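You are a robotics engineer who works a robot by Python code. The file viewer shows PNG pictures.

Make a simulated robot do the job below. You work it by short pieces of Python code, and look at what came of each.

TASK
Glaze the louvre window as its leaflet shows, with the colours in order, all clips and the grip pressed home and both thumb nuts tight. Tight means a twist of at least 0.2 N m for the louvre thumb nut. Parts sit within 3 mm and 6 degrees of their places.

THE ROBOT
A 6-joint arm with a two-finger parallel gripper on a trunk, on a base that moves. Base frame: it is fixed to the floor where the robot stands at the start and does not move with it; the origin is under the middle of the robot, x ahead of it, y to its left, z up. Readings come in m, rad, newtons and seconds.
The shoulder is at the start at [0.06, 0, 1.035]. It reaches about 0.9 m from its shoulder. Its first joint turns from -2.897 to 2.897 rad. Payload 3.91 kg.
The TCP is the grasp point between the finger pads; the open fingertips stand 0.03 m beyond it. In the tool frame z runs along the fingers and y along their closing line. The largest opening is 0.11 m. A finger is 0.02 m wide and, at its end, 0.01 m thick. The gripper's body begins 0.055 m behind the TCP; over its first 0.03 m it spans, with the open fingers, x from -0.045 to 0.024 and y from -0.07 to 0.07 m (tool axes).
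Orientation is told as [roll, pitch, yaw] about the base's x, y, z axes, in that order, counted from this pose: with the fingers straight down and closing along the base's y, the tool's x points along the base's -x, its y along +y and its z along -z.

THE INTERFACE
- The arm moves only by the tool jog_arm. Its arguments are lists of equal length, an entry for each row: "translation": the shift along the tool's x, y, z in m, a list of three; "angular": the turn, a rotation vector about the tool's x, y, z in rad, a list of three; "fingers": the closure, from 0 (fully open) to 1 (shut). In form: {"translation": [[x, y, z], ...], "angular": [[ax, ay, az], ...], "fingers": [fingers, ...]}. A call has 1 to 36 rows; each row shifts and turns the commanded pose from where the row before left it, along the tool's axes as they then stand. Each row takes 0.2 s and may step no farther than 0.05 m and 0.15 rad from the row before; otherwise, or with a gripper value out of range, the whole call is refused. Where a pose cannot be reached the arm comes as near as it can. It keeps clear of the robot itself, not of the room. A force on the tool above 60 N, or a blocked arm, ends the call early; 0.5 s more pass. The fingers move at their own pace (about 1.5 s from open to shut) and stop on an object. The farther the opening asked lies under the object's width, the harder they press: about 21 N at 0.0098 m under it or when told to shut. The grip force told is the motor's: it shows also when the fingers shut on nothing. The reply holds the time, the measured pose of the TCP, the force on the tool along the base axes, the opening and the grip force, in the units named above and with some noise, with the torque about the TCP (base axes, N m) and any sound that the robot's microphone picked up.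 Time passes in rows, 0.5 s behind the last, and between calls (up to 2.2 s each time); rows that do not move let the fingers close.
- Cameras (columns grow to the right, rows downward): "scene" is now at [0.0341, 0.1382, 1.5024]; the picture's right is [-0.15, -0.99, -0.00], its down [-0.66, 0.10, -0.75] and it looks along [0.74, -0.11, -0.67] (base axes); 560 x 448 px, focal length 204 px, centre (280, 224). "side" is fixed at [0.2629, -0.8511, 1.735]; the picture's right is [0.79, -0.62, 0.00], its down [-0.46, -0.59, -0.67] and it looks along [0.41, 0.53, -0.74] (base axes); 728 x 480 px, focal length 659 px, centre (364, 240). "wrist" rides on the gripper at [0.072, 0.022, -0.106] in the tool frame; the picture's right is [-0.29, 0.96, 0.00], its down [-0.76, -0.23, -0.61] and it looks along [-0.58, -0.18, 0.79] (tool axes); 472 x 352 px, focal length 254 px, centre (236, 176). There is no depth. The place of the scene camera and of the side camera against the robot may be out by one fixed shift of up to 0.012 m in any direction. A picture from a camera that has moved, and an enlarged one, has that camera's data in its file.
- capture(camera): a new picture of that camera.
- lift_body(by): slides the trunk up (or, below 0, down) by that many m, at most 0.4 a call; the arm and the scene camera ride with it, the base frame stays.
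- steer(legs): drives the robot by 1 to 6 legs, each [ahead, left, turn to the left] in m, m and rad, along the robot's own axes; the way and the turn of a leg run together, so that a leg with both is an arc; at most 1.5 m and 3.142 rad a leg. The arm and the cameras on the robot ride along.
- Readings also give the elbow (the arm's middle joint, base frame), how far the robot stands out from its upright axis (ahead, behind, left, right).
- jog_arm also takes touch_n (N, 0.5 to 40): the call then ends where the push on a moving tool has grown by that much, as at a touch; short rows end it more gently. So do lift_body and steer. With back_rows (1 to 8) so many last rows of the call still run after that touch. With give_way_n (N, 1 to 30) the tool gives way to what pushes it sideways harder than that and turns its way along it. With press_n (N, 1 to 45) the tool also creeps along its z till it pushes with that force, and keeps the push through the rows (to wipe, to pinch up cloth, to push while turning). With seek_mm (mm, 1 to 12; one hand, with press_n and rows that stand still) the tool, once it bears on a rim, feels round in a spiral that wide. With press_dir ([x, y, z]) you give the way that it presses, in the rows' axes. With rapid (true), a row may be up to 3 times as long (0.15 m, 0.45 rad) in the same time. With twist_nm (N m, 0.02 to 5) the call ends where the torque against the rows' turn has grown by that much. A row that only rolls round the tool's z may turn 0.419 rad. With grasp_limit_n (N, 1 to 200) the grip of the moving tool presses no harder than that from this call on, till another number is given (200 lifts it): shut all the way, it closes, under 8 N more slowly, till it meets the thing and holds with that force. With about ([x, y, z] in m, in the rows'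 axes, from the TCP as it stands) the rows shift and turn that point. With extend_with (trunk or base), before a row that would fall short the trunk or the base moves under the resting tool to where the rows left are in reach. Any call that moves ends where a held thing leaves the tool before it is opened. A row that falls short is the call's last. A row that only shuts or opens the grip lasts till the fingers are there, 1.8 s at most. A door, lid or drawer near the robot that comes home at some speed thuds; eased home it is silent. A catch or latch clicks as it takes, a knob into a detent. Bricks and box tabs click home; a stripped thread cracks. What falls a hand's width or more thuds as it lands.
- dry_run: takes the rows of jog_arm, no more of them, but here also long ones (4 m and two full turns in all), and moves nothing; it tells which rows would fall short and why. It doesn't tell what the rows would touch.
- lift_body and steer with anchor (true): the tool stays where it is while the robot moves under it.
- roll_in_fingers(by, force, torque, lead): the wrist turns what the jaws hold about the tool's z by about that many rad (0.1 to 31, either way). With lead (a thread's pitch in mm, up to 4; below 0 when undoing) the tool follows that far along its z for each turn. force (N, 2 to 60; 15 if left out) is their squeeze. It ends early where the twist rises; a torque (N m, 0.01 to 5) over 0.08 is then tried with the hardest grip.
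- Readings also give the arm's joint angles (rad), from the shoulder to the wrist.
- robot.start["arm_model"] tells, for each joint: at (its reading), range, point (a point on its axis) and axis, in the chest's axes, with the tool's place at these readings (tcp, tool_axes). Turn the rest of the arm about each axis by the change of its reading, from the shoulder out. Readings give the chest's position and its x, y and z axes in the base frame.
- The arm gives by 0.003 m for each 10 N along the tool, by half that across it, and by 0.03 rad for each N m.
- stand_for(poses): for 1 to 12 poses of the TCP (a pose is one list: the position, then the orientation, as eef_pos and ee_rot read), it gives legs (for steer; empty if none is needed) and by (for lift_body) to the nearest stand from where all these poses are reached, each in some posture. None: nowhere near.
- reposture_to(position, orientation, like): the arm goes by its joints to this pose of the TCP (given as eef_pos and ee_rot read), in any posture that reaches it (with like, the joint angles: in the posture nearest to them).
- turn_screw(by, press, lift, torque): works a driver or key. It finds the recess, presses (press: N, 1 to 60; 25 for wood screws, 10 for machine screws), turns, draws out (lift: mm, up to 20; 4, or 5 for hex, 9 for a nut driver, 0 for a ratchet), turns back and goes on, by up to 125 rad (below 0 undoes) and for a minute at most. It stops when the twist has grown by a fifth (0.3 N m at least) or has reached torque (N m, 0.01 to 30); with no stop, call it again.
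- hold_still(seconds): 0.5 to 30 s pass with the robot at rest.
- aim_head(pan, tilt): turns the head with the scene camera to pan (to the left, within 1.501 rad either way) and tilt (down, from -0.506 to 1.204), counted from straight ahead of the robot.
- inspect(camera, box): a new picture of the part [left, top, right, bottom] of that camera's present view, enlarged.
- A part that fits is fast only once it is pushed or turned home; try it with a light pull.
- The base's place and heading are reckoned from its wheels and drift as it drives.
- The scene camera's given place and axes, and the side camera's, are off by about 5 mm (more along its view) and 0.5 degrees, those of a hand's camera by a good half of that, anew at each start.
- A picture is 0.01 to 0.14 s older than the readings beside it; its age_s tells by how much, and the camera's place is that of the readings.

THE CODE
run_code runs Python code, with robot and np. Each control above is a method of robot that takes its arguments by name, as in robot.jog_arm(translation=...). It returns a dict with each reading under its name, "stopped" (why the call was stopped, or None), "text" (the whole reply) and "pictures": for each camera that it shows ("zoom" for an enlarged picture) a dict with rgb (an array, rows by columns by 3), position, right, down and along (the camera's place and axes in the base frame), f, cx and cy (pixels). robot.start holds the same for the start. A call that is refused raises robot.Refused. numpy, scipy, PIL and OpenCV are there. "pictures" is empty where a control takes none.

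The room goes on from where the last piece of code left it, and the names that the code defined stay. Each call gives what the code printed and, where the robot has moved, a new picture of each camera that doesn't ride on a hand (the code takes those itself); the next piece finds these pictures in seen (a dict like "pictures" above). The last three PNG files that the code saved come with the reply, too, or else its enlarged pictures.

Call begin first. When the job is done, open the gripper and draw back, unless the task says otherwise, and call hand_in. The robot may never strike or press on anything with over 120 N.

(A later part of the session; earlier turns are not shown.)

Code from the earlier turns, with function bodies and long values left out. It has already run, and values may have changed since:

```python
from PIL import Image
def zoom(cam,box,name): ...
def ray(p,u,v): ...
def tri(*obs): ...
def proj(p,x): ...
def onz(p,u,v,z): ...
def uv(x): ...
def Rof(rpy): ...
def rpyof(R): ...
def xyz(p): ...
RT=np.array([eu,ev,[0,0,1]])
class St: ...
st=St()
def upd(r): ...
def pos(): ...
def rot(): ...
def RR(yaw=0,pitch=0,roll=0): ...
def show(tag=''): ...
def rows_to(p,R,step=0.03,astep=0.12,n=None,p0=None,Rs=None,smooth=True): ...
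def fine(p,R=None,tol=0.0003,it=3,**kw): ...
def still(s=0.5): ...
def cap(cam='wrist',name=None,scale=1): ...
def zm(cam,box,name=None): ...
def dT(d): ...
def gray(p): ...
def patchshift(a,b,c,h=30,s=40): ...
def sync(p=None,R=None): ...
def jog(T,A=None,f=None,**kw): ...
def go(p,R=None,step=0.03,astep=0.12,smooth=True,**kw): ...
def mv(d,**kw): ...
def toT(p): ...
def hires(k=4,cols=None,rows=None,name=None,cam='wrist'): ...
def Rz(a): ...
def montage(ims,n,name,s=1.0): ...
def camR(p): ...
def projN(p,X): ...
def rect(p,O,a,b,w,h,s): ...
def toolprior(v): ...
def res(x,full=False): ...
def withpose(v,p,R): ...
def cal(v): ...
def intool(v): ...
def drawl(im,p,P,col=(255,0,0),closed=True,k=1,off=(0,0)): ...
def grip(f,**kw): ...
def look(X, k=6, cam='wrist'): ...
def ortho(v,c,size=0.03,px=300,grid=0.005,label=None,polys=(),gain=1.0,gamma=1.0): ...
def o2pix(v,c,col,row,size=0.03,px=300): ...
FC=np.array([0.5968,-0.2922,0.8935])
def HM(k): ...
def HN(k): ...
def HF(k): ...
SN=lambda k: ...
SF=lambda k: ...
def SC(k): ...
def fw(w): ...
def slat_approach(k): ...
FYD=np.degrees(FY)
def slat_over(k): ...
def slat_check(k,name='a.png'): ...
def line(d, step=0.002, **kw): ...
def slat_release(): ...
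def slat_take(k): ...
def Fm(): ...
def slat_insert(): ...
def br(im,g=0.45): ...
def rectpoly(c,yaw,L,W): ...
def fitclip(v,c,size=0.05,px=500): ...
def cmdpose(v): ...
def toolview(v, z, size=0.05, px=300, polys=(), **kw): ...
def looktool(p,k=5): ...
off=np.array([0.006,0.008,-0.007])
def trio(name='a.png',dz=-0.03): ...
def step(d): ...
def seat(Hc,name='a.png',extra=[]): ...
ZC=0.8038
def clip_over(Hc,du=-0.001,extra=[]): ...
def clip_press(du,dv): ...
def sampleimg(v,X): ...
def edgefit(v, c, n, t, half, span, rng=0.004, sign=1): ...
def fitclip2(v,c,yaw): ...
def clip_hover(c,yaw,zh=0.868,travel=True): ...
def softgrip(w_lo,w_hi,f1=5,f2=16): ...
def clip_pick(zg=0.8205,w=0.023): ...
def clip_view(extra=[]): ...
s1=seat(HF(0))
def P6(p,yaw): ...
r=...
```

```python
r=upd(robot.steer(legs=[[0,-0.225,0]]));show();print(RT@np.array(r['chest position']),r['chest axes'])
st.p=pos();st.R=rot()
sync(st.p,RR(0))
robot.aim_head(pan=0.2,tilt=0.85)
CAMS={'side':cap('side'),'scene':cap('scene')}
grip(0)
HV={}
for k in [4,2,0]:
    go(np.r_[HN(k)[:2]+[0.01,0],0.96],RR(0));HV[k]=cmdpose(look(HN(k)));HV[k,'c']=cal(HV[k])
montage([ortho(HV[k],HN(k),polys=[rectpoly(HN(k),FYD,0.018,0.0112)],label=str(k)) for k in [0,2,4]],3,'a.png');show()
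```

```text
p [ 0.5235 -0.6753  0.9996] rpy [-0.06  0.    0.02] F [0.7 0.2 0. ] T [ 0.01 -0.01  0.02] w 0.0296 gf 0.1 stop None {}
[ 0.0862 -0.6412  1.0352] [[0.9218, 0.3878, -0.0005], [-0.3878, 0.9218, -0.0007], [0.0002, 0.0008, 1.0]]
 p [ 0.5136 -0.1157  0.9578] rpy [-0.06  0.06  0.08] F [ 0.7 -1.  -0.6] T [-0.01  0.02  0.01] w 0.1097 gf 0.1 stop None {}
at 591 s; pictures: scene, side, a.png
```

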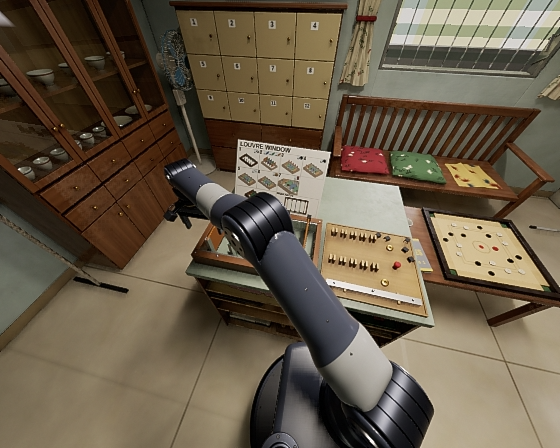

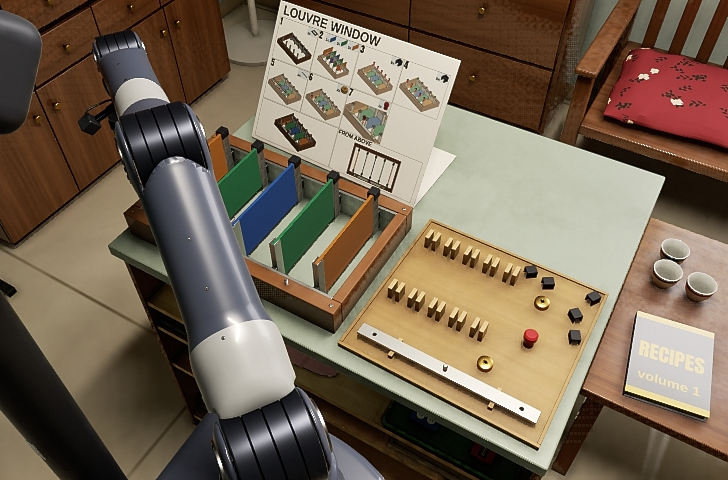

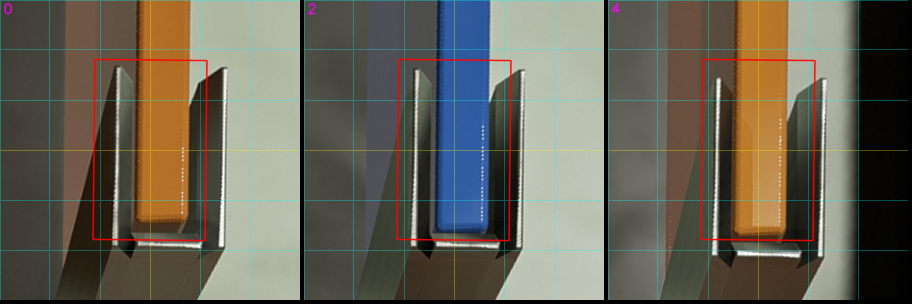

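```python
FC=FC+np.array([-0.0011,-0.0015,0]);FY=np.radians(-0.72);FYD=-0.72
fu=np.array([np.cos(FY),np.sin(FY),0]);fv=np.array([-np.sin(FY),np.cos(FY),0])
def clip_press(du,dv):
    line(fu*du/1000+fv*dv/1000)
    heard=[];dz=st.ztop-0.0167
    r=line([0,0,0.9265+dz-st.p[2]],0.002,touch_n=4);heard.append(r.get('heard'))
    assert not r['stopped']
    for i in range(22):
        z=st.p[2]-dz
        r,F=step([0,0,-0.001 if z<0.916 or z>0.922 else -0.002]);heard.append(r.get('heard'))
        if r.get('heard') or F[2]>9 or (np.abs(F[:2]).max()>2.5 and not any(heard)): print(' ',round(st.p[2],4),round(pos()[2],4),np.round(F,1),r.get('heard'))
        if F[2]>4 and st.p[2]-dz>0.917: raise Exception('blocked high')
        if abs(F[1])>2.5 and F[2]<3 and not any(heard): line(fv*np.sign(F[1])*0.0005)
        if F[2]>10: break
    zc=st.p[2]+F[2]*0.00048
    r,F=step([0,0,zc-st.p[2]])
    for i in range(4):
        r,F=step([0,0,0.001])
        if F[2]<-2.2: break
    print('contact z',round(zc,4),'pull',np.round(F,1),round(st.p[2],4),round(pos()[2],4),[h for h in heard if h])
    assert F[2]<-2.2 and any(heard)
    step([0,0,zc-0.002-st.p[2]]);step([0,0,zc-st.p[2]])
    grip(fw(0.03));go(np.r_[st.p[:2],0.96],step=0.015)
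im=clip_hover([0.7227,-0.8105,ZC],-60.4);clip_pick(w=0.0225)
_=clip_over(HN(0),du=0,extra=[im])
```

```text
fit [ 0.7233 -0.8125  0.8038] -57.3 [0.02 0.45 5.66] err [ 0.64 -1.98]
Traceback (most recent call last):
  File "code56", line 25, in <module>
    im=clip_hover([0.7227,-0.8105,ZC],-60.4);clip_pick(w=0.0225)
  File "code48", line 36, in clip_hover
    assert d[0]<0.2 and d[1]<0.2 and abs(d[2])<3
           ^^^^^^^^^^^^^^^^^^^^^^^^^^^^^^^^^^^^^
AssertionError
at 603 s; pictures: scene, side, a.png
```

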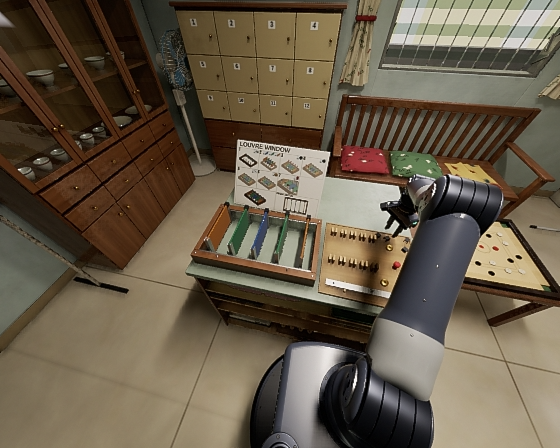

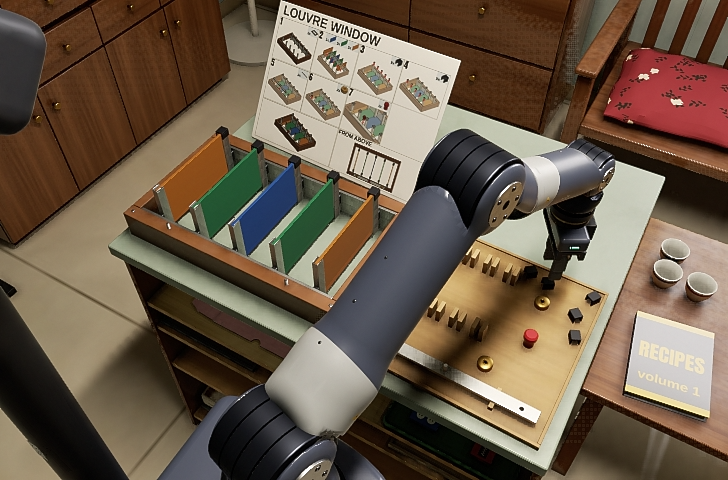

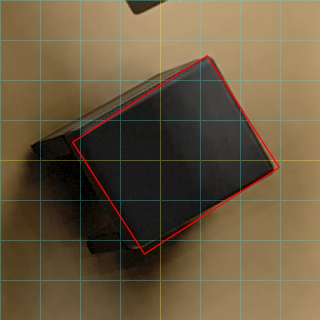

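```python
def fitclip2(v,c,yaw):
    c=np.array(c,float)
    for it in range(2):
        a=np.array([np.cos(np.radians(yaw)),np.sin(np.radians(yaw)),0]);b=np.array([-a[1],a[0],0])
        rg=0.004 if it==0 else 0.0012
        e1=edgefit(v,c,a,b,0.01,0.005,rng=rg)
        cand=[edgefit(v,c+a*o,-b,a,0.0083,sp,rng=rg) for o,sp in [(0,0.0065),(0.004,0.004),(0.0055,0.0028)]]
        e2=next((e for e in cand if e[2]<0.00006 and abs(e[1]-e1[1])<0.03),cand[-1])
        c=c+a*(e1[0]-0.0099)-b*(e2[0]-0.0082)
        yaw=yaw+np.degrees(0.6*(-e1[1])+0.4*(-e2[1]))
    return c,yaw,(e1[2]*1000,e2[2]*1000,np.degrees(e1[1]-e2[1]))
im=clip_hover([0.7233,-0.812,ZC],-60.4,travel=False);clip_pick(w=0.0225)
_=clip_over(HN(0),du=0,extra=[im])
```

```text
fit [ 0.7239 -0.8117  0.8038] -60.7 [ 0.    0.02 -0.4 ] err [0.61 0.35]
soft p [ 0.724  -0.8119  0.8214] rpy [  0.     0.34 -60.77] F [-0.1 -0.   0. ] T [ 0.02  0.01 -0.01] w 0.0167 gf 6.1 stop None {}
firm p [ 0.7238 -0.8119  0.8209] rpy [ -0.17  -0.11 -60.83] F [-0.2 -0.4  0.7] T [ 0.01 -0.   -0.01] w 0.0165 gf 14.7 stop None {}
over p [ 0.5029 -0.1163  0.9359] rpy [-0.29  0.   -1.07] F [1.2 0.1 0.4] T [-0.   -0.01 -0.02] w 0.0165 gf 15.2 stop None {}
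at 623 s; pictures: scene, side, a.png
```

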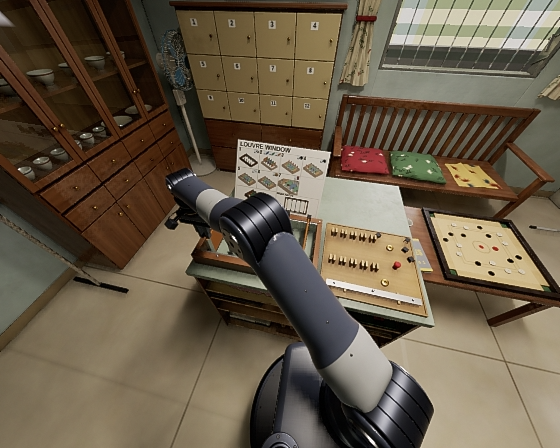

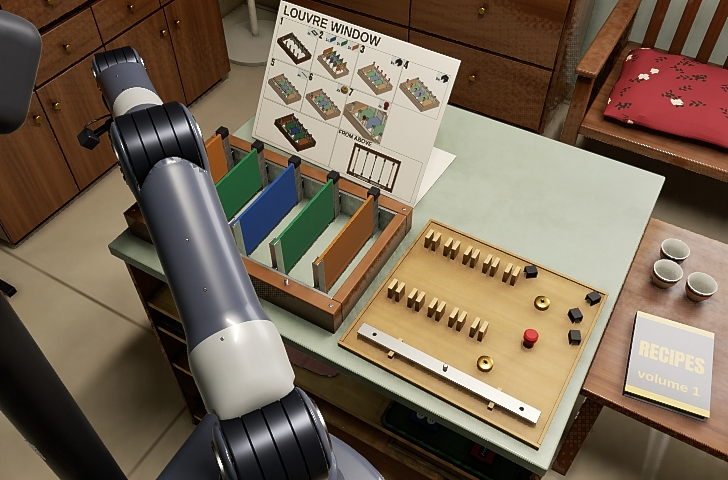

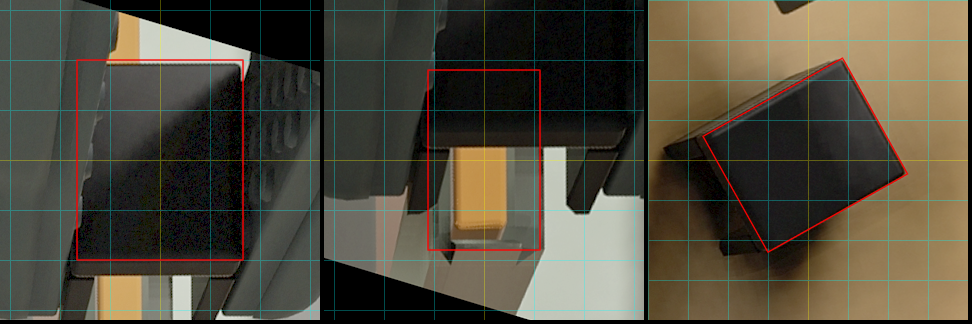

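```python
clip_press(0.3,-0.4)
s1=seat(HN(0),None)
im=clip_hover([0.734,-0.7753,ZC],-52);clip_pick(zg=0.8222,w=0.022)
_=clip_over(HN(1),du=0,extra=[s1[0],im])
```

```text
0.9135 0.9143 [-1.8 -0.2  1.6] snap
  0.9085 0.9142 [-1.4 -0.7  9.8] None
  0.9075 0.9142 [-1.  -1.2 11.3] None
contact z 0.9129 pull [ 0.2 -1.6 -2.4] 0.9149 0.9142 ['snap']
fit [ 0.7354 -0.7753  0.8038] -52.9 [0.01 0.02 0.04] err [1.43 0.03]
fit [ 0.7352 -0.7759  0.8038] -52.8 [ 0.    0.02 -0.  ] err [-0.2  -0.66]
soft p [ 0.734  -0.7757  0.8233] rpy [  0.11   0.23 -52.69] F [-0.1  1.3  1.8] T [ 0.01 -0.   -0.01] w 0.0169 gf 2.8 stop None {}
firm p [ 0.7338 -0.7759  0.8235] rpy [  0.     0.17 -52.75] F [0.  0.3 0.8] T [ 0.   -0.02 -0.03] w 0.0163 gf 13.8 stop None {}
over p [ 0.502  -0.2041  0.9376] rpy [ 0.23  0.11 -0.78] F [-0.3  0.   0.8] T [-0.01  0.   -0.02] w 0.0163 gf 14.0 stop None {}
at 670 s; pictures: scene, side, a.png
```

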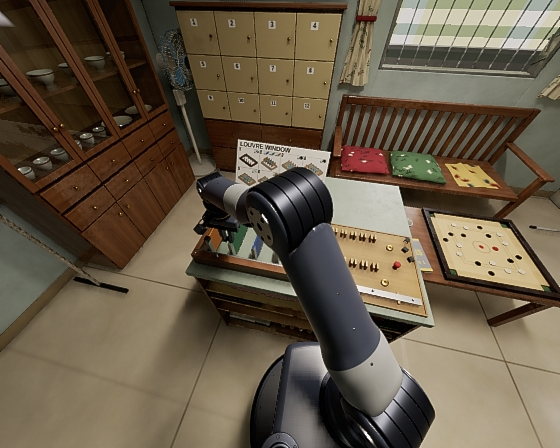

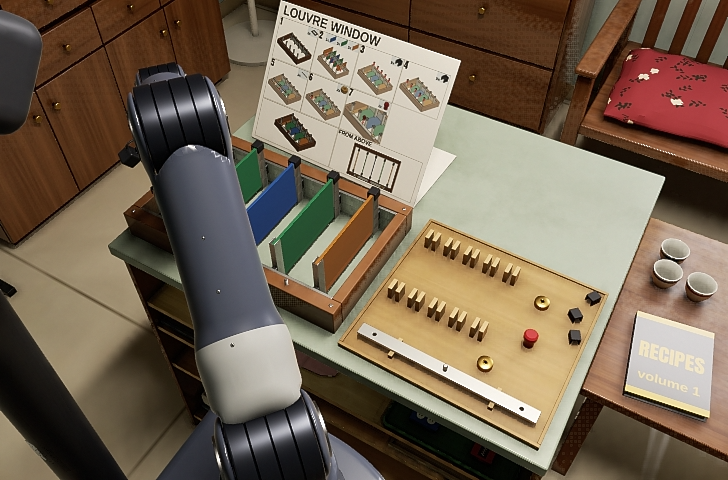

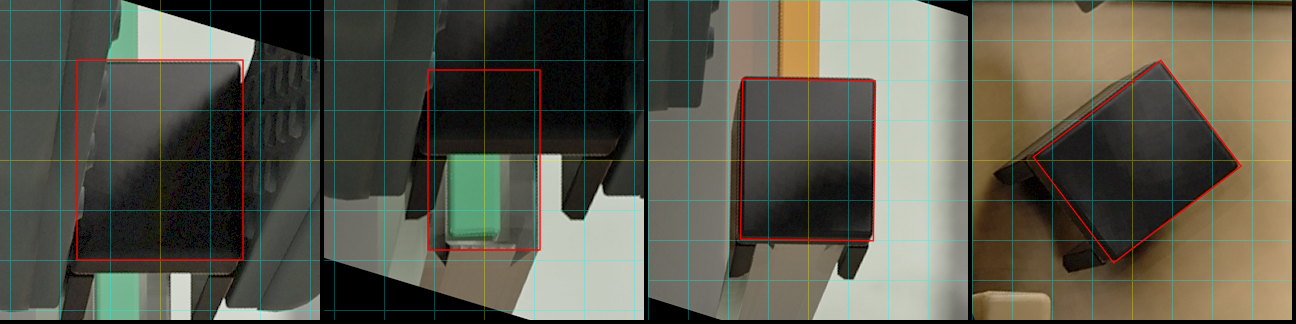

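```python
clip_press(0.0,0.2)
s1=seat(HN(1),None)
im=clip_hover([0.6795,-0.8765,ZC],43.5);clip_pick(zg=0.8215,w=0.022)
_=clip_over(HN(2),du=0,extra=[s1[0],im])
```

```text
0.9152 0.9159 [ 0.2 -1.4  1.6] snap
  0.9102 0.9159 [-1.6 -2.1 11.8] None
contact z 0.9159 pull [ 1.1 -2.2 -2.6] 0.9169 0.9159 ['snap']
fit [ 0.6784 -0.8771  0.8038] 44.0 [0.   0.01 0.07] err [-1.05 -0.64]
fit [ 0.6784 -0.8773  0.8038] 44.1 [0.   0.02 0.08] err [-0.02 -0.12]
soft p [ 0.6768 -0.8773  0.8225] rpy [ 0.06  0.   44.14] F [-0.  -0.1 -0.1] T [-0.02 -0.   -0.01] w 0.0168 gf 5.9 stop None {}
firm p [ 0.6769 -0.8771  0.8221] rpy [ 0.17  0.   44.14] F [0.  0.1 0. ] T [-0.    0.02 -0.02] w 0.0164 gf 19.2 stop None {}
over p [ 0.5009 -0.2919  0.9349] rpy [-0.06  0.23 -0.84] F [ 0.4  0.1 -0.5] T [-0.01  0.   -0.02] w 0.0164 gf 18.5 stop None {}
at 715 s; pictures: scene, side, a.png
```

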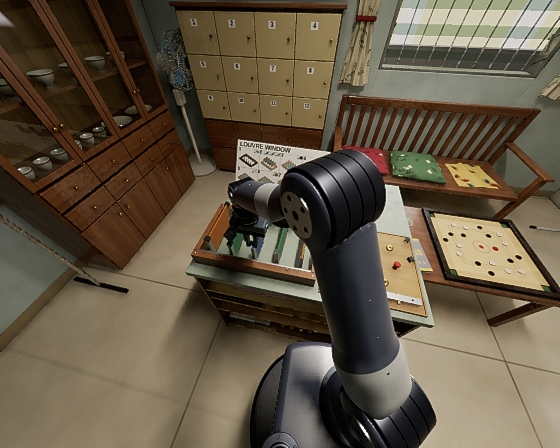

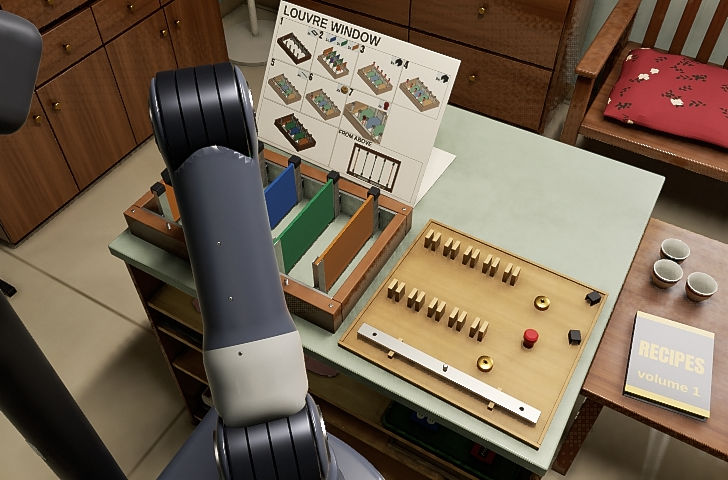

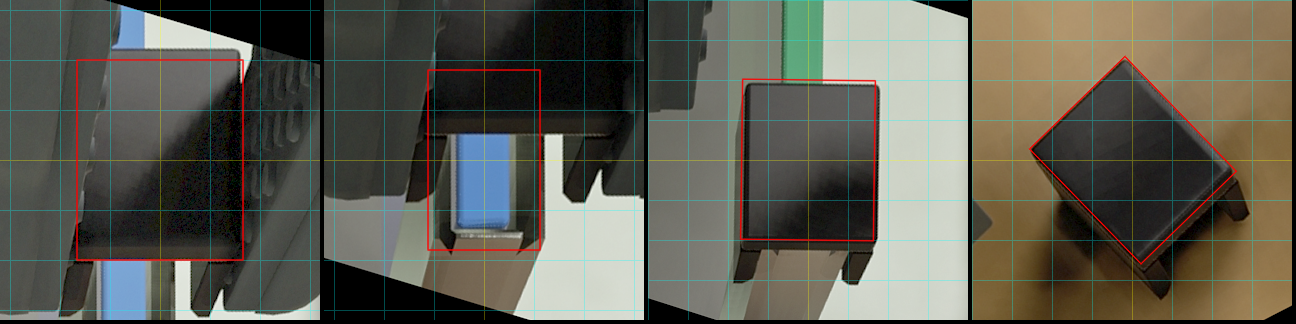

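```python
clip_press(-0.1,-0.6)
s1=seat(HN(2),None)
im=clip_hover([0.6345,-0.8898,ZC],24.5);clip_pick(zg=0.8237,w=0.022)
_=clip_over(HN(3),du=0,extra=[s1[0],im])
```

```text
0.9125 0.9159 [-1.7 -0.6  5.6] snap
  0.9115 0.9159 [-2.8 -0.7  9.3] None
  0.9105 0.9159 [-2.6 -1.4 11.1] None
contact z 0.9158 pull [-4.5  0.4 -2.6] 0.9168 0.9159 ['snap']
fit [ 0.6343 -0.8887  0.8038] 24.4 [ 0.01  0.01 -0.14] err [-0.17  1.06]
fit [ 0.6357 -0.8889  0.8038] 24.4 [ 0.01  0.01 -0.14] err [ 1.32 -0.15]
fit [ 0.6348 -0.8891  0.8038] 24.4 [ 0.01  0.02 -0.3 ] err [-0.83 -0.16]
soft p [ 0.6353 -0.8902  0.8239] rpy [-0.17 -0.23 24.43] F [-0.1  0.1 -0.2] T [ 0.01 -0.    0.  ] w 0.0168 gf 3.6 stop None {}
firm p [ 0.6351 -0.8906  0.8242] rpy [-0.06 -0.11 24.43] F [-0.2  0.  -0.2] T [0.01 0.01 0.03] w 0.0162 gf 14.4 stop None {}
over p [ 0.5004 -0.3793  0.9346] rpy [ 0.17  0.   -0.55] F [-0.1 -0.3  0.5] T [-0.01 -0.03 -0.04] w 0.0162 gf 14.3 stop None {}
at 759 s; pictures: scene, side, a.png
```

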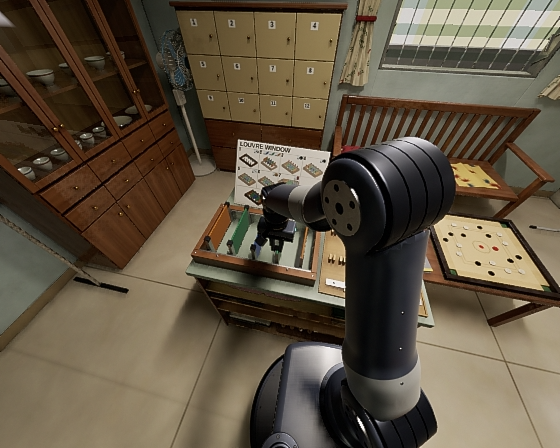

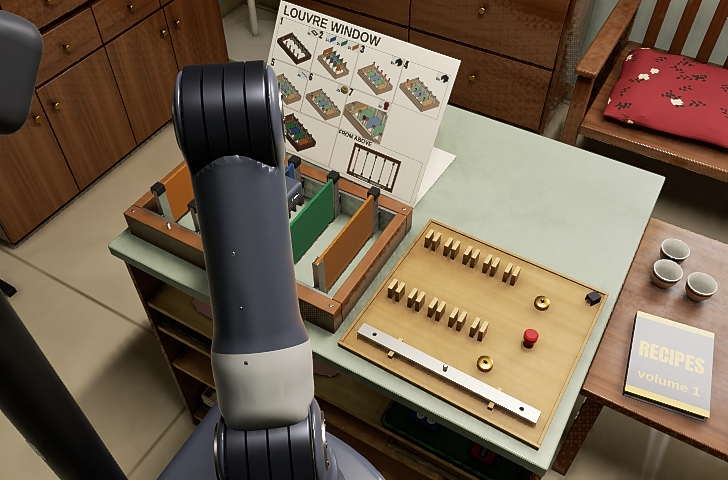

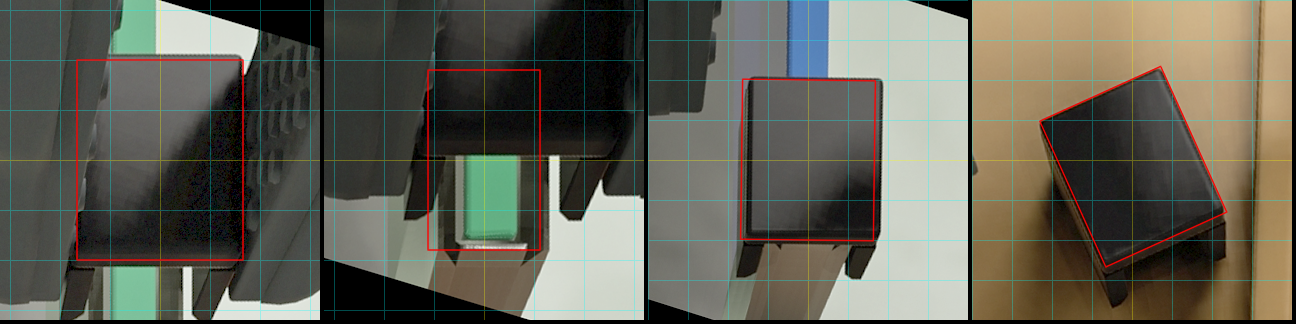

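```python
clip_press(-0.6,-0.9)
s1=seat(HN(3),None)
im=clip_hover([0.7315,-0.8928,ZC],-32.5);clip_pick(zg=0.8237,w=0.022)
_=clip_over(HN(4),du=0,extra=[s1[0],im])
```

```text
0.9167 0.9172 [-0.7  2.7  2.5] snap
  0.9137 0.9171 [-0.5  2.7  9.5] None
  0.9127 0.9171 [-0.9  3.2 11.5] None
contact z 0.9182 pull [ 0.3  4.6 -3.7] 0.9192 0.9171 ['snap']
fit [ 0.7303 -0.8945  0.8038] -27.3 [ 0.04  0.27 15.87] err [-1.17 -1.72]
Traceback (most recent call last):
  File "code61", line 4, in <module>
    im=clip_hover([0.7315,-0.8928,ZC],-32.5);clip_pick(zg=0.8237,w=0.022)
  File "code48", line 36, in clip_hover
    assert d[0]<0.2 and d[1]<0.2 and abs(d[2])<3
           ^^^^^^^^^^^^^^^^^^^^^^^^^^^^^^^^^^^^^
AssertionError
at 784 s; pictures: scene, side, a.png
```

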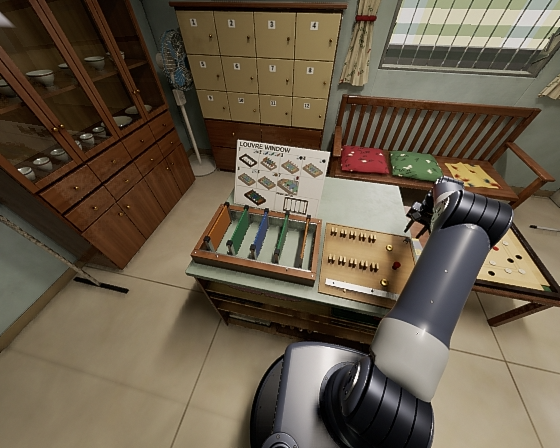

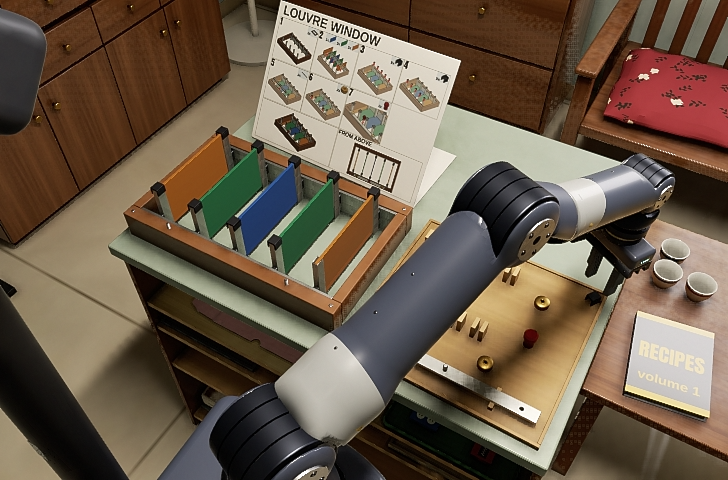

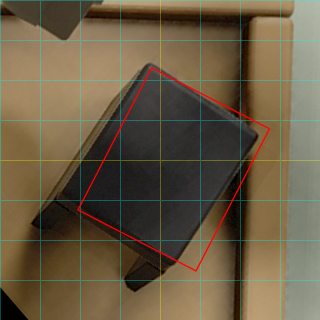

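```python
st.clip=(np.array([0.7312,-0.8929,ZC]),-32.6)
clip_pick(zg=0.8237,w=0.022)
_=clip_over(HN(4),du=0,extra=[s1[0]])
```

```text
soft p [ 0.7308 -0.8919  0.824 ] rpy [ -0.06  -0.11 -32.47] F [-0.1 -0.1  0. ] T [ 0.02  0.01 -0.01] w 0.0168 gf 5.9 stop None {}
firm p [ 0.7306 -0.8923  0.8241] rpy [ -0.06  -0.11 -32.47] F [ 0.  -0.3  0.1] T [ 0.04 -0.01  0.02] w 0.0165 gf 18.9 stop None {}
over p [ 0.5    -0.4693  0.9365] rpy [-0.11 -0.06 -0.5 ] F [-0.7  0.2 -0.3] T [ 0.01 -0.02  0.  ] w 0.0165 gf 18.6 stop None {}
at 802 s; pictures: scene, side, a.png
```

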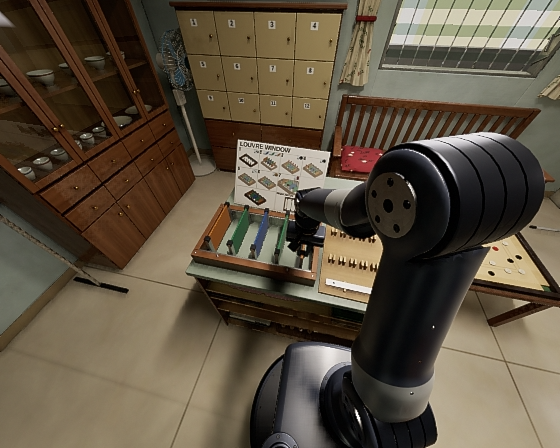

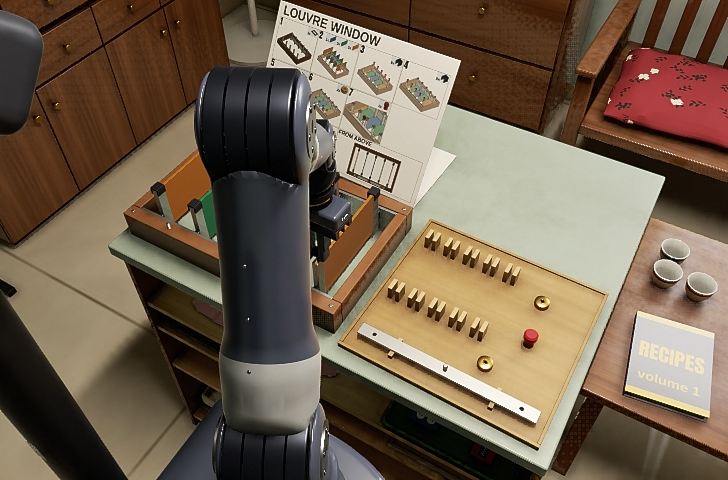

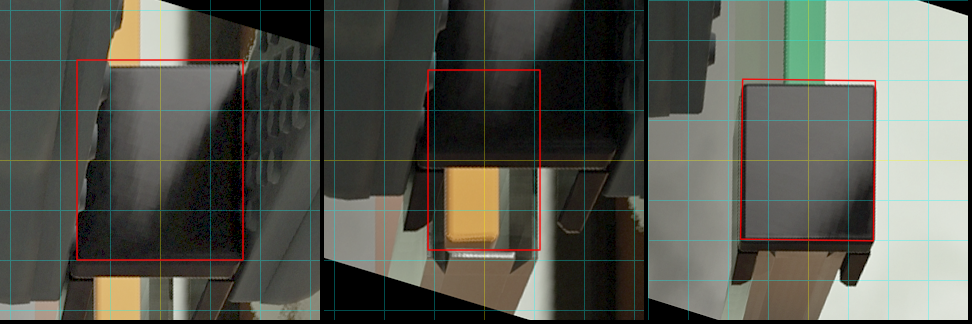

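```python
clip_press(-0.2,0.3)
s1=seat(HN(4),None)
grip(fw(0.06))
STUD=[HM(2)-fu*0.1335+fv*0.132,HM(2)-fu*0.1335-fv*0.132]
for s_ in STUD: s_[2]=0.853
print(STUD)
SVs=[]
for s_ in STUD[::-1]:
    go(np.r_[s_[:2]+[0.03,0],0.95],RR(0));sync();a=cmdpose(look(s_,8))
    go(np.r_[s_[:2]+[-0.03,0],0.94],RR(0));b=cmdpose(look(s_,8))
    SVs.append((a,b))
SVs=SVs[::-1]
montage([ortho(v,s_,size=0.03,px=300) for s_,vv in zip(STUD,SVs) for v in vv]+[s1[0]],5,'a.png')
```

```text
0.9167 0.9175 [ 1.3 -2.9  2.2] snap
  0.9137 0.9176 [ 1.9 -5.4  9.8] None
  0.9127 0.9176 [ 1.1 -5.5 12.1] None
contact z 0.9185 pull [ 1.8 -1.5 -4.2] 0.9195 0.9176 ['snap']
[array([ 0.4639, -0.16  ,  0.853 ]), array([ 0.4606, -0.424 ,  0.853 ])]
at 827 s; pictures: scene, side, a.png
```

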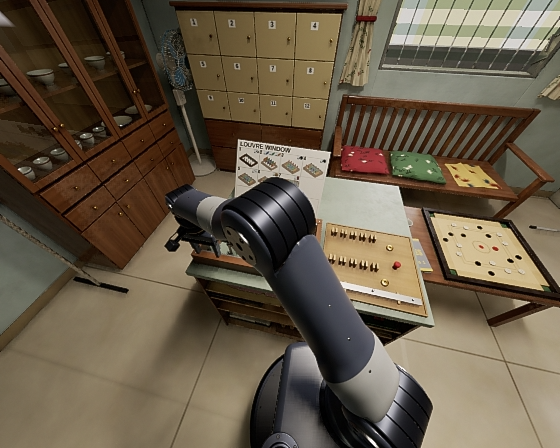

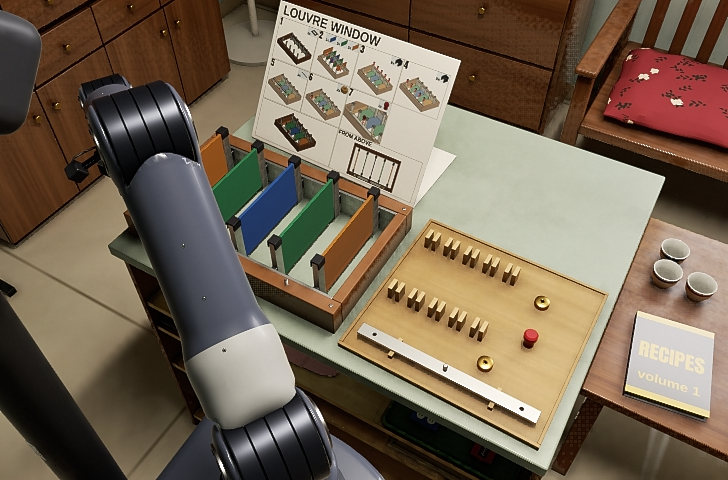

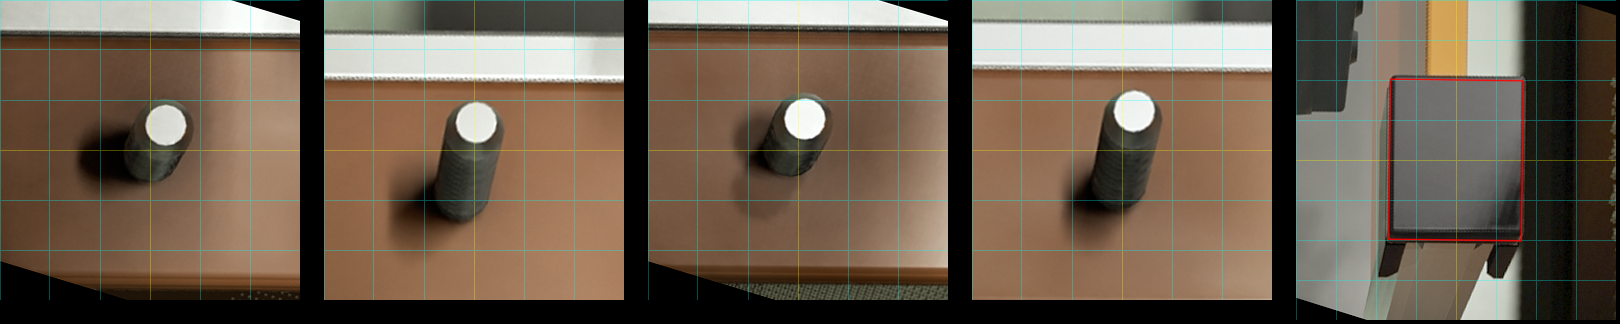

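```python
STUD=[np.array([0.4660,-0.1607,0.8548]),np.array([0.4633,-0.4248,0.8548])]
BP=[np.array([0.470,-0.594,0.802]),np.array([0.466,-0.726,0.802]),np.array([0.461,-0.859,0.802])]
go(np.r_[st.p[:2],0.96]);go([0.47,-0.594,0.96])
BV=[]
for s_ in BP:
    go(np.r_[s_[:2]+[0.035,-0.01],0.90],RR(0));sync();a=cmdpose(look(s_,6))
    go(np.r_[s_[:2]+[-0.03,-0.01],0.90],RR(0));b=cmdpose(look(s_,6))
    BV.append((a,b))
montage([ortho(vv[j],s_,size=0.04,px=400) for j in range(2) for s_,vv in zip(BP,BV)],3,'a.png')
```

```text
at 842 s; pictures: scene, side, a.png
```

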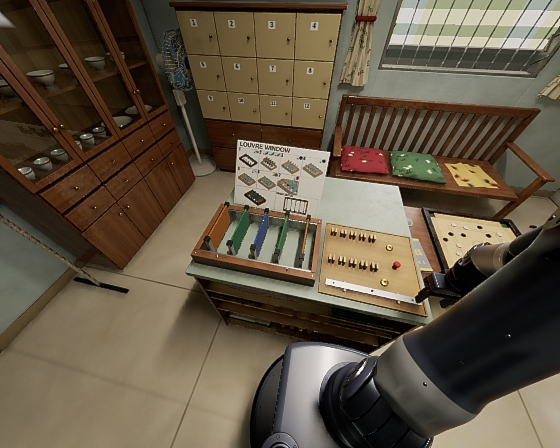

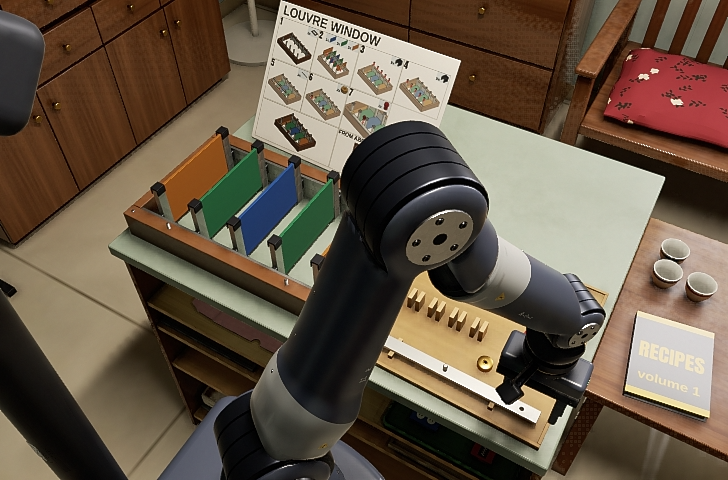

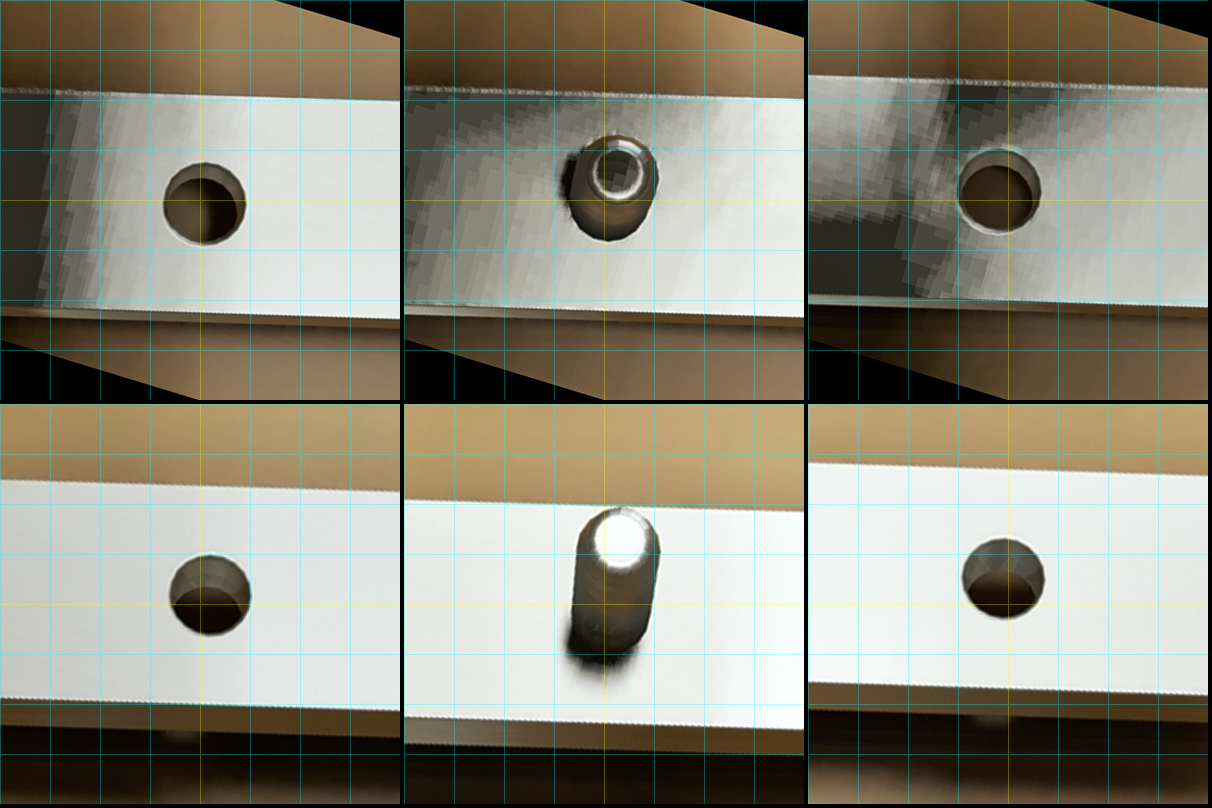

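```python
def feel(z0,z1,Fs=2.5):
    go(np.r_[st.p[:2],z0],step=0.01,touch_n=3)
    while st.p[2]>z1:
        r,F=step([0,0,-0.0007])
        if F[2]>Fs: break
    zc=st.p[2]+F[2]*0.00048;print('contact cmd',round(zc,4),'read',pos(),np.round(F,1))
    return zc
BC=np.array([0.4657,-0.7264,0.803]);BY=-1.67
bv=np.array([-np.sin(np.radians(BY)),np.cos(np.radians(BY)),0])
SM=(STUD[0]+STUD[1])/2;SY=-0.62;sv=np.array([-np.sin(np.radians(SY)),np.cos(np.radians(SY)),0])
G0=0.028
go(np.r_[st.p[:2],0.95]);jog([[0,0,0]]*2,f=0.99,grasp_limit_n=16)
go(np.r_[(SM-sv*0.044)[:2]+[-0.002,0],0.95],RR(SY-90));sync();show()
zr=feel(0.876,0.862)-0.03
go(np.r_[st.p[:2],0.95],step=0.02)
go(np.r_[(BC-bv*G0)[:2],0.95],RR(BY-90));sync()
zb=feel(0.839,0.826)-0.03
go(np.r_[st.p[:2],0.86],step=0.01);grip(fw(0.04))
print(zr,zb)
v=looktool([0.012,0,0.055],4)
Image.fromarray(toolview(v,st.p[2]-zb,size=0.08,px=640,polys=[rectpoly(np.zeros(3),0,0.07,0.022)])).save('a.png')
```

```text
p [ 0.462  -0.3369  0.95  ] rpy [  0.06  -0.23 -90.68] F [0.3 0.2 0. ] T [-0.02 -0.    0.02] w 0.0 gf 0.1 stop None {}
contact cmd 0.87 read [ 0.4614 -0.3369  0.8708] [0.6 0.9 5. ]
contact cmd 0.8336 read [ 0.4665 -0.7547  0.8347] [-0.4 -0.7  3.4]
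0.8399808000000009 0.8036224000000015
at 884 s; pictures: scene, side, a.png
```

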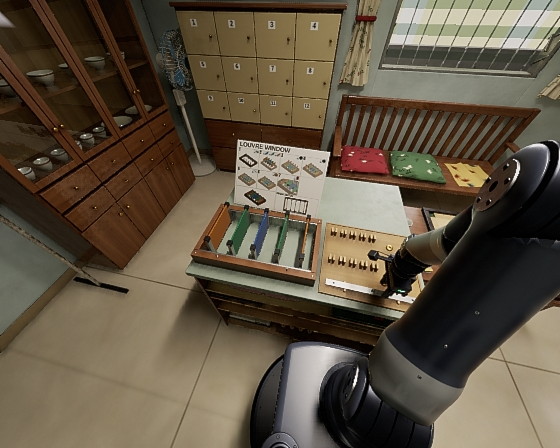

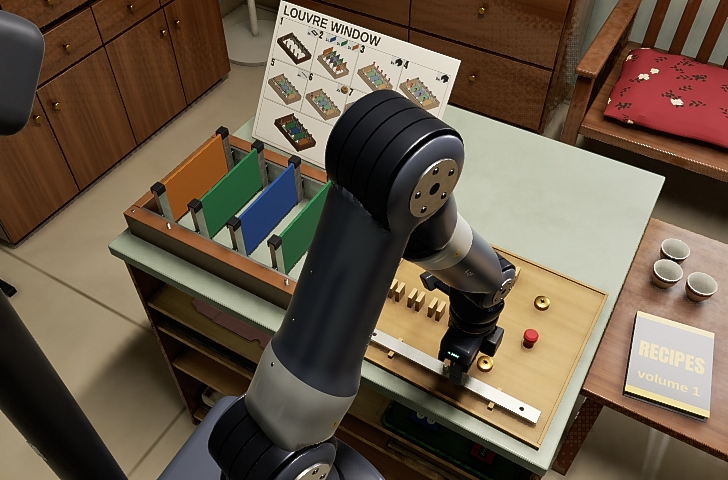

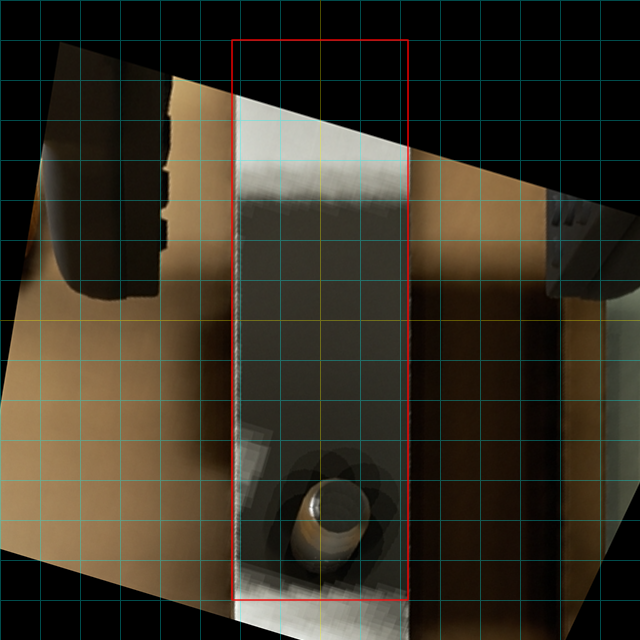

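```python
grip(fw(0.030))
line([-0.0003,0,0])
r=line([0,0,0.8278-st.p[2]],0.003,touch_n=3);print(r['stopped'])
softgrip(0.019,0.024,5,200)
go(st.p+[0,0,0.012],step=0.003);still(0.8);show('lifted')
go(st.p+[0,0,0.03],step=0.008);still(0.8);show('lifted')
v=looktool([0.02,0,0.025],3)
a=hires(4,cols=[2,3],rows=[2,3],cam='side')
montage([toolview(v,0.0242,size=0.08,px=640,polys=[rectpoly(np.zeros(3),0,0.07,0.022)]),a['rgb'][60:700,0:900]],2,'a.png')
```

```text
None
soft p [ 0.4651 -0.7538  0.8284] rpy [ -0.23  -0.11 -91.71] F [-0.4 -0.4  0.8] T [0.01 0.01 0.02] w 0.0218 gf 3.4 stop None {}
firm p [ 0.4649 -0.7537  0.8284] rpy [ -0.23  -0.11 -91.65] F [-0.  -0.3  1. ] T [-0.18  0.03 -0.05] w 0.0214 gf 20.6 stop None {}
lifted p [ 0.4646 -0.7553  0.8402] rpy [ -0.23  -0.23 -91.71] F [-0.1 -0.2 -1.3] T [-0.05  0.02 -0.04] w 0.0214 gf 21.1 stop None {}
lifted p [ 0.4643 -0.7546  0.8708] rpy [ -0.23  -0.23 -91.71] F [-0.1 -0.1 -1. ] T [-0.04 -0.   -0.03] w 0.0214 gf 20.1 stop None {}
at 895 s; pictures: scene, side, a.png
```

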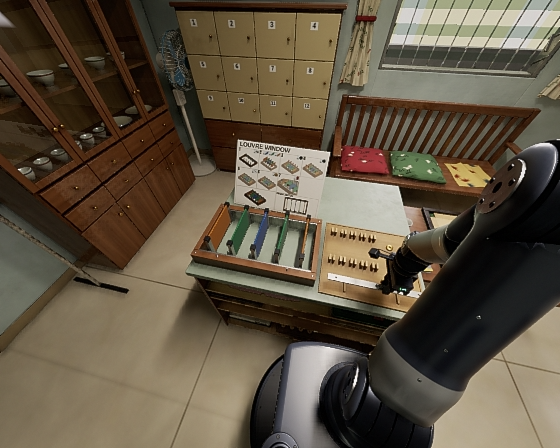

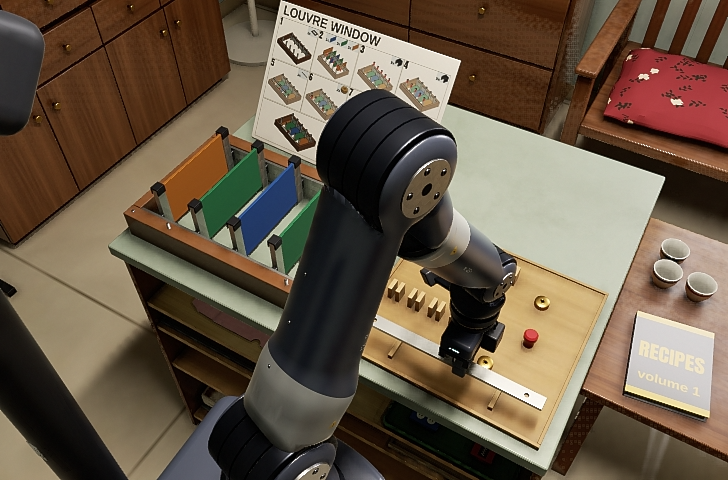

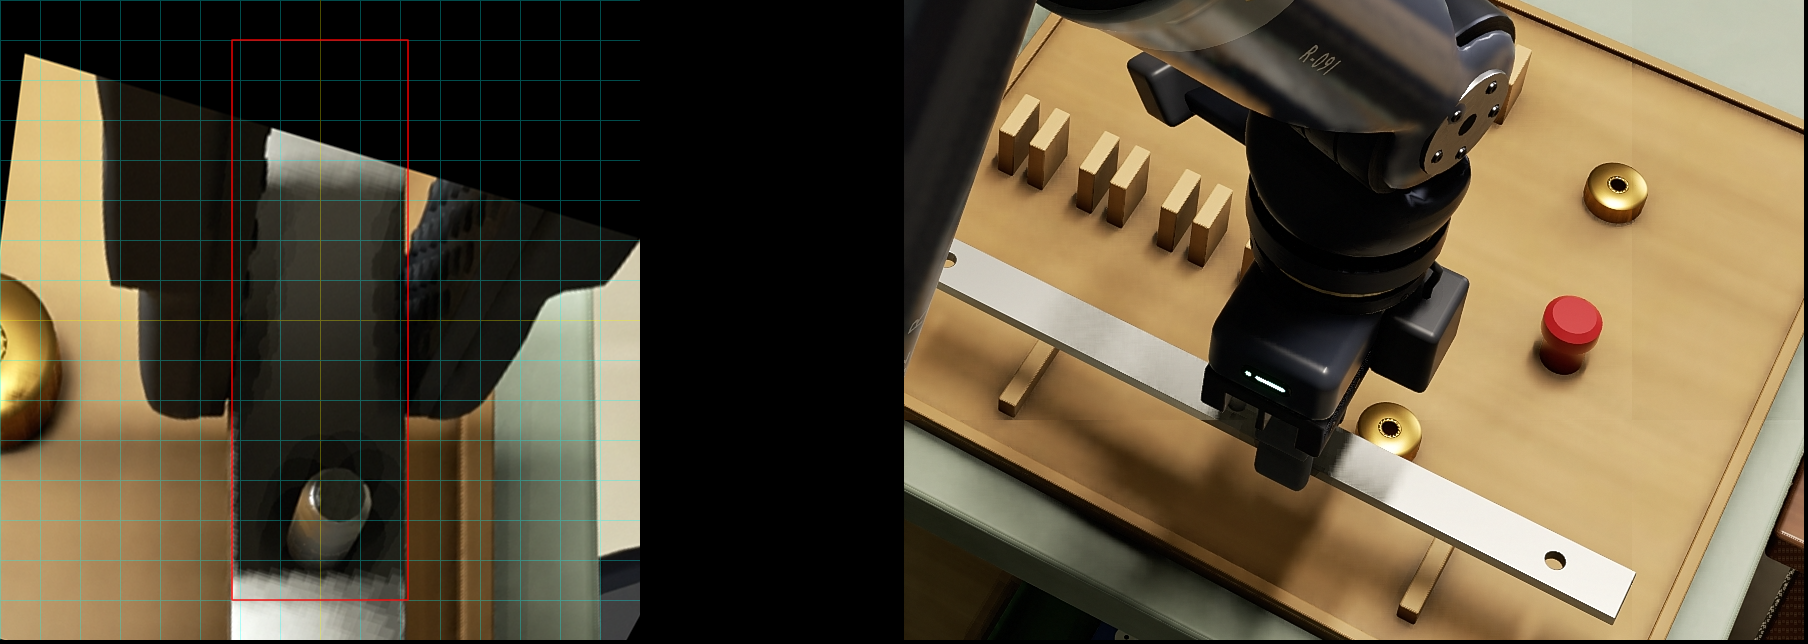

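```python
G0=0.0272
go(np.r_[st.p[:2],0.945],step=0.012)
tgt=SM-sv*G0
go(np.r_[tgt[:2],0.945],RR(SY-90),step=0.015);sync()
r=line([0,0,0.890-st.p[2]],0.004,touch_n=3);print(r['stopped']);still();show()
def barlook():
    ims=[]
    for cam in ['side','scene']:
        for s_ in STUD:
            i=look(s_+off+[0,0,0.003],12,cam)['rgb'];ims.append(i[i.shape[0]//2-170:i.shape[0]//2+170,i.shape[1]//2-170:i.shape[1]//2+170])
    montage(ims,4,'a.png')
barlook()
```

```text
None
 p [ 0.4641 -0.3202  0.8906] rpy [ -0.29  -0.11 -90.62] F [-0.1  0.  -1.3] T [-0.05  0.03 -0.01] w 0.0214 gf 20.2 stop None {}
at 909 s; pictures: scene, side, a.png
```

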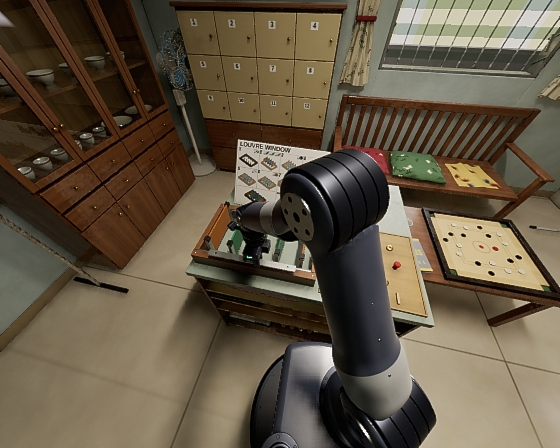

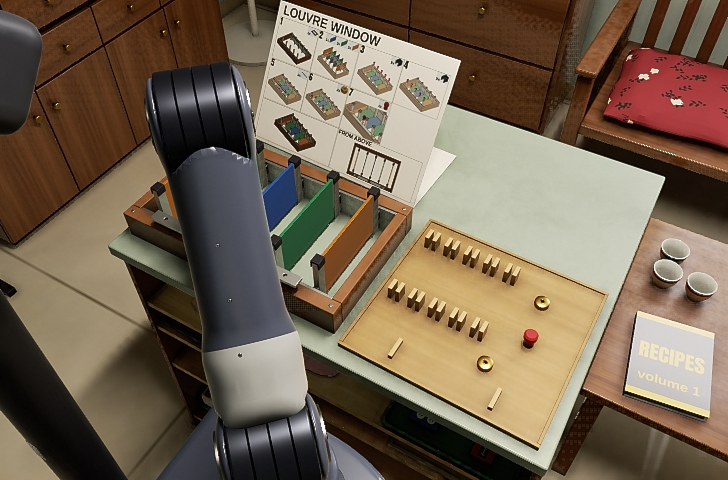

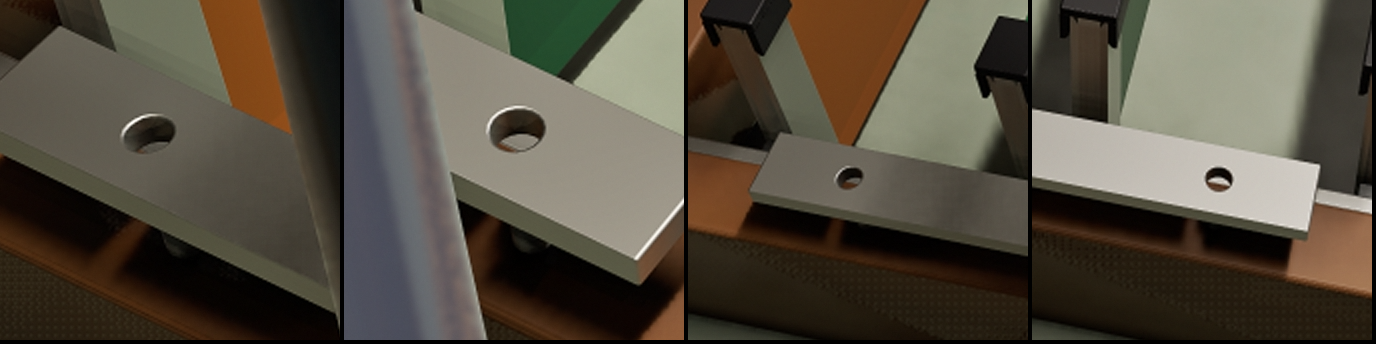

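```python
for i in range(26):
    r,F=step([0,0,-0.001]);T_=RT@np.array(r['torque'])
    if F[2]>0 or np.abs(F[:2]).max()>1 or abs(T_[0]+0.04)>0.08 or r.get('heard'): print(round(st.p[2],4),pos(),np.round(F,1),np.round(T_,2),r.get('heard'))
    if F[2]>2 or abs(T_[0]+0.04)>0.2: break
print(st.p);barlook()
```

```text
0.869 [ 0.4636 -0.3199  0.8704] [0.4 0.6 1.4] [-0.03 -0.03 -0.01] None
0.868 [ 0.4636 -0.3199  0.8704] [0.5 0.4 6.5] [-0.02 -0.02 -0.02] None
[ 0.4644 -0.3199  0.868 ]
at 925 s; pictures: scene, side, a.png
```

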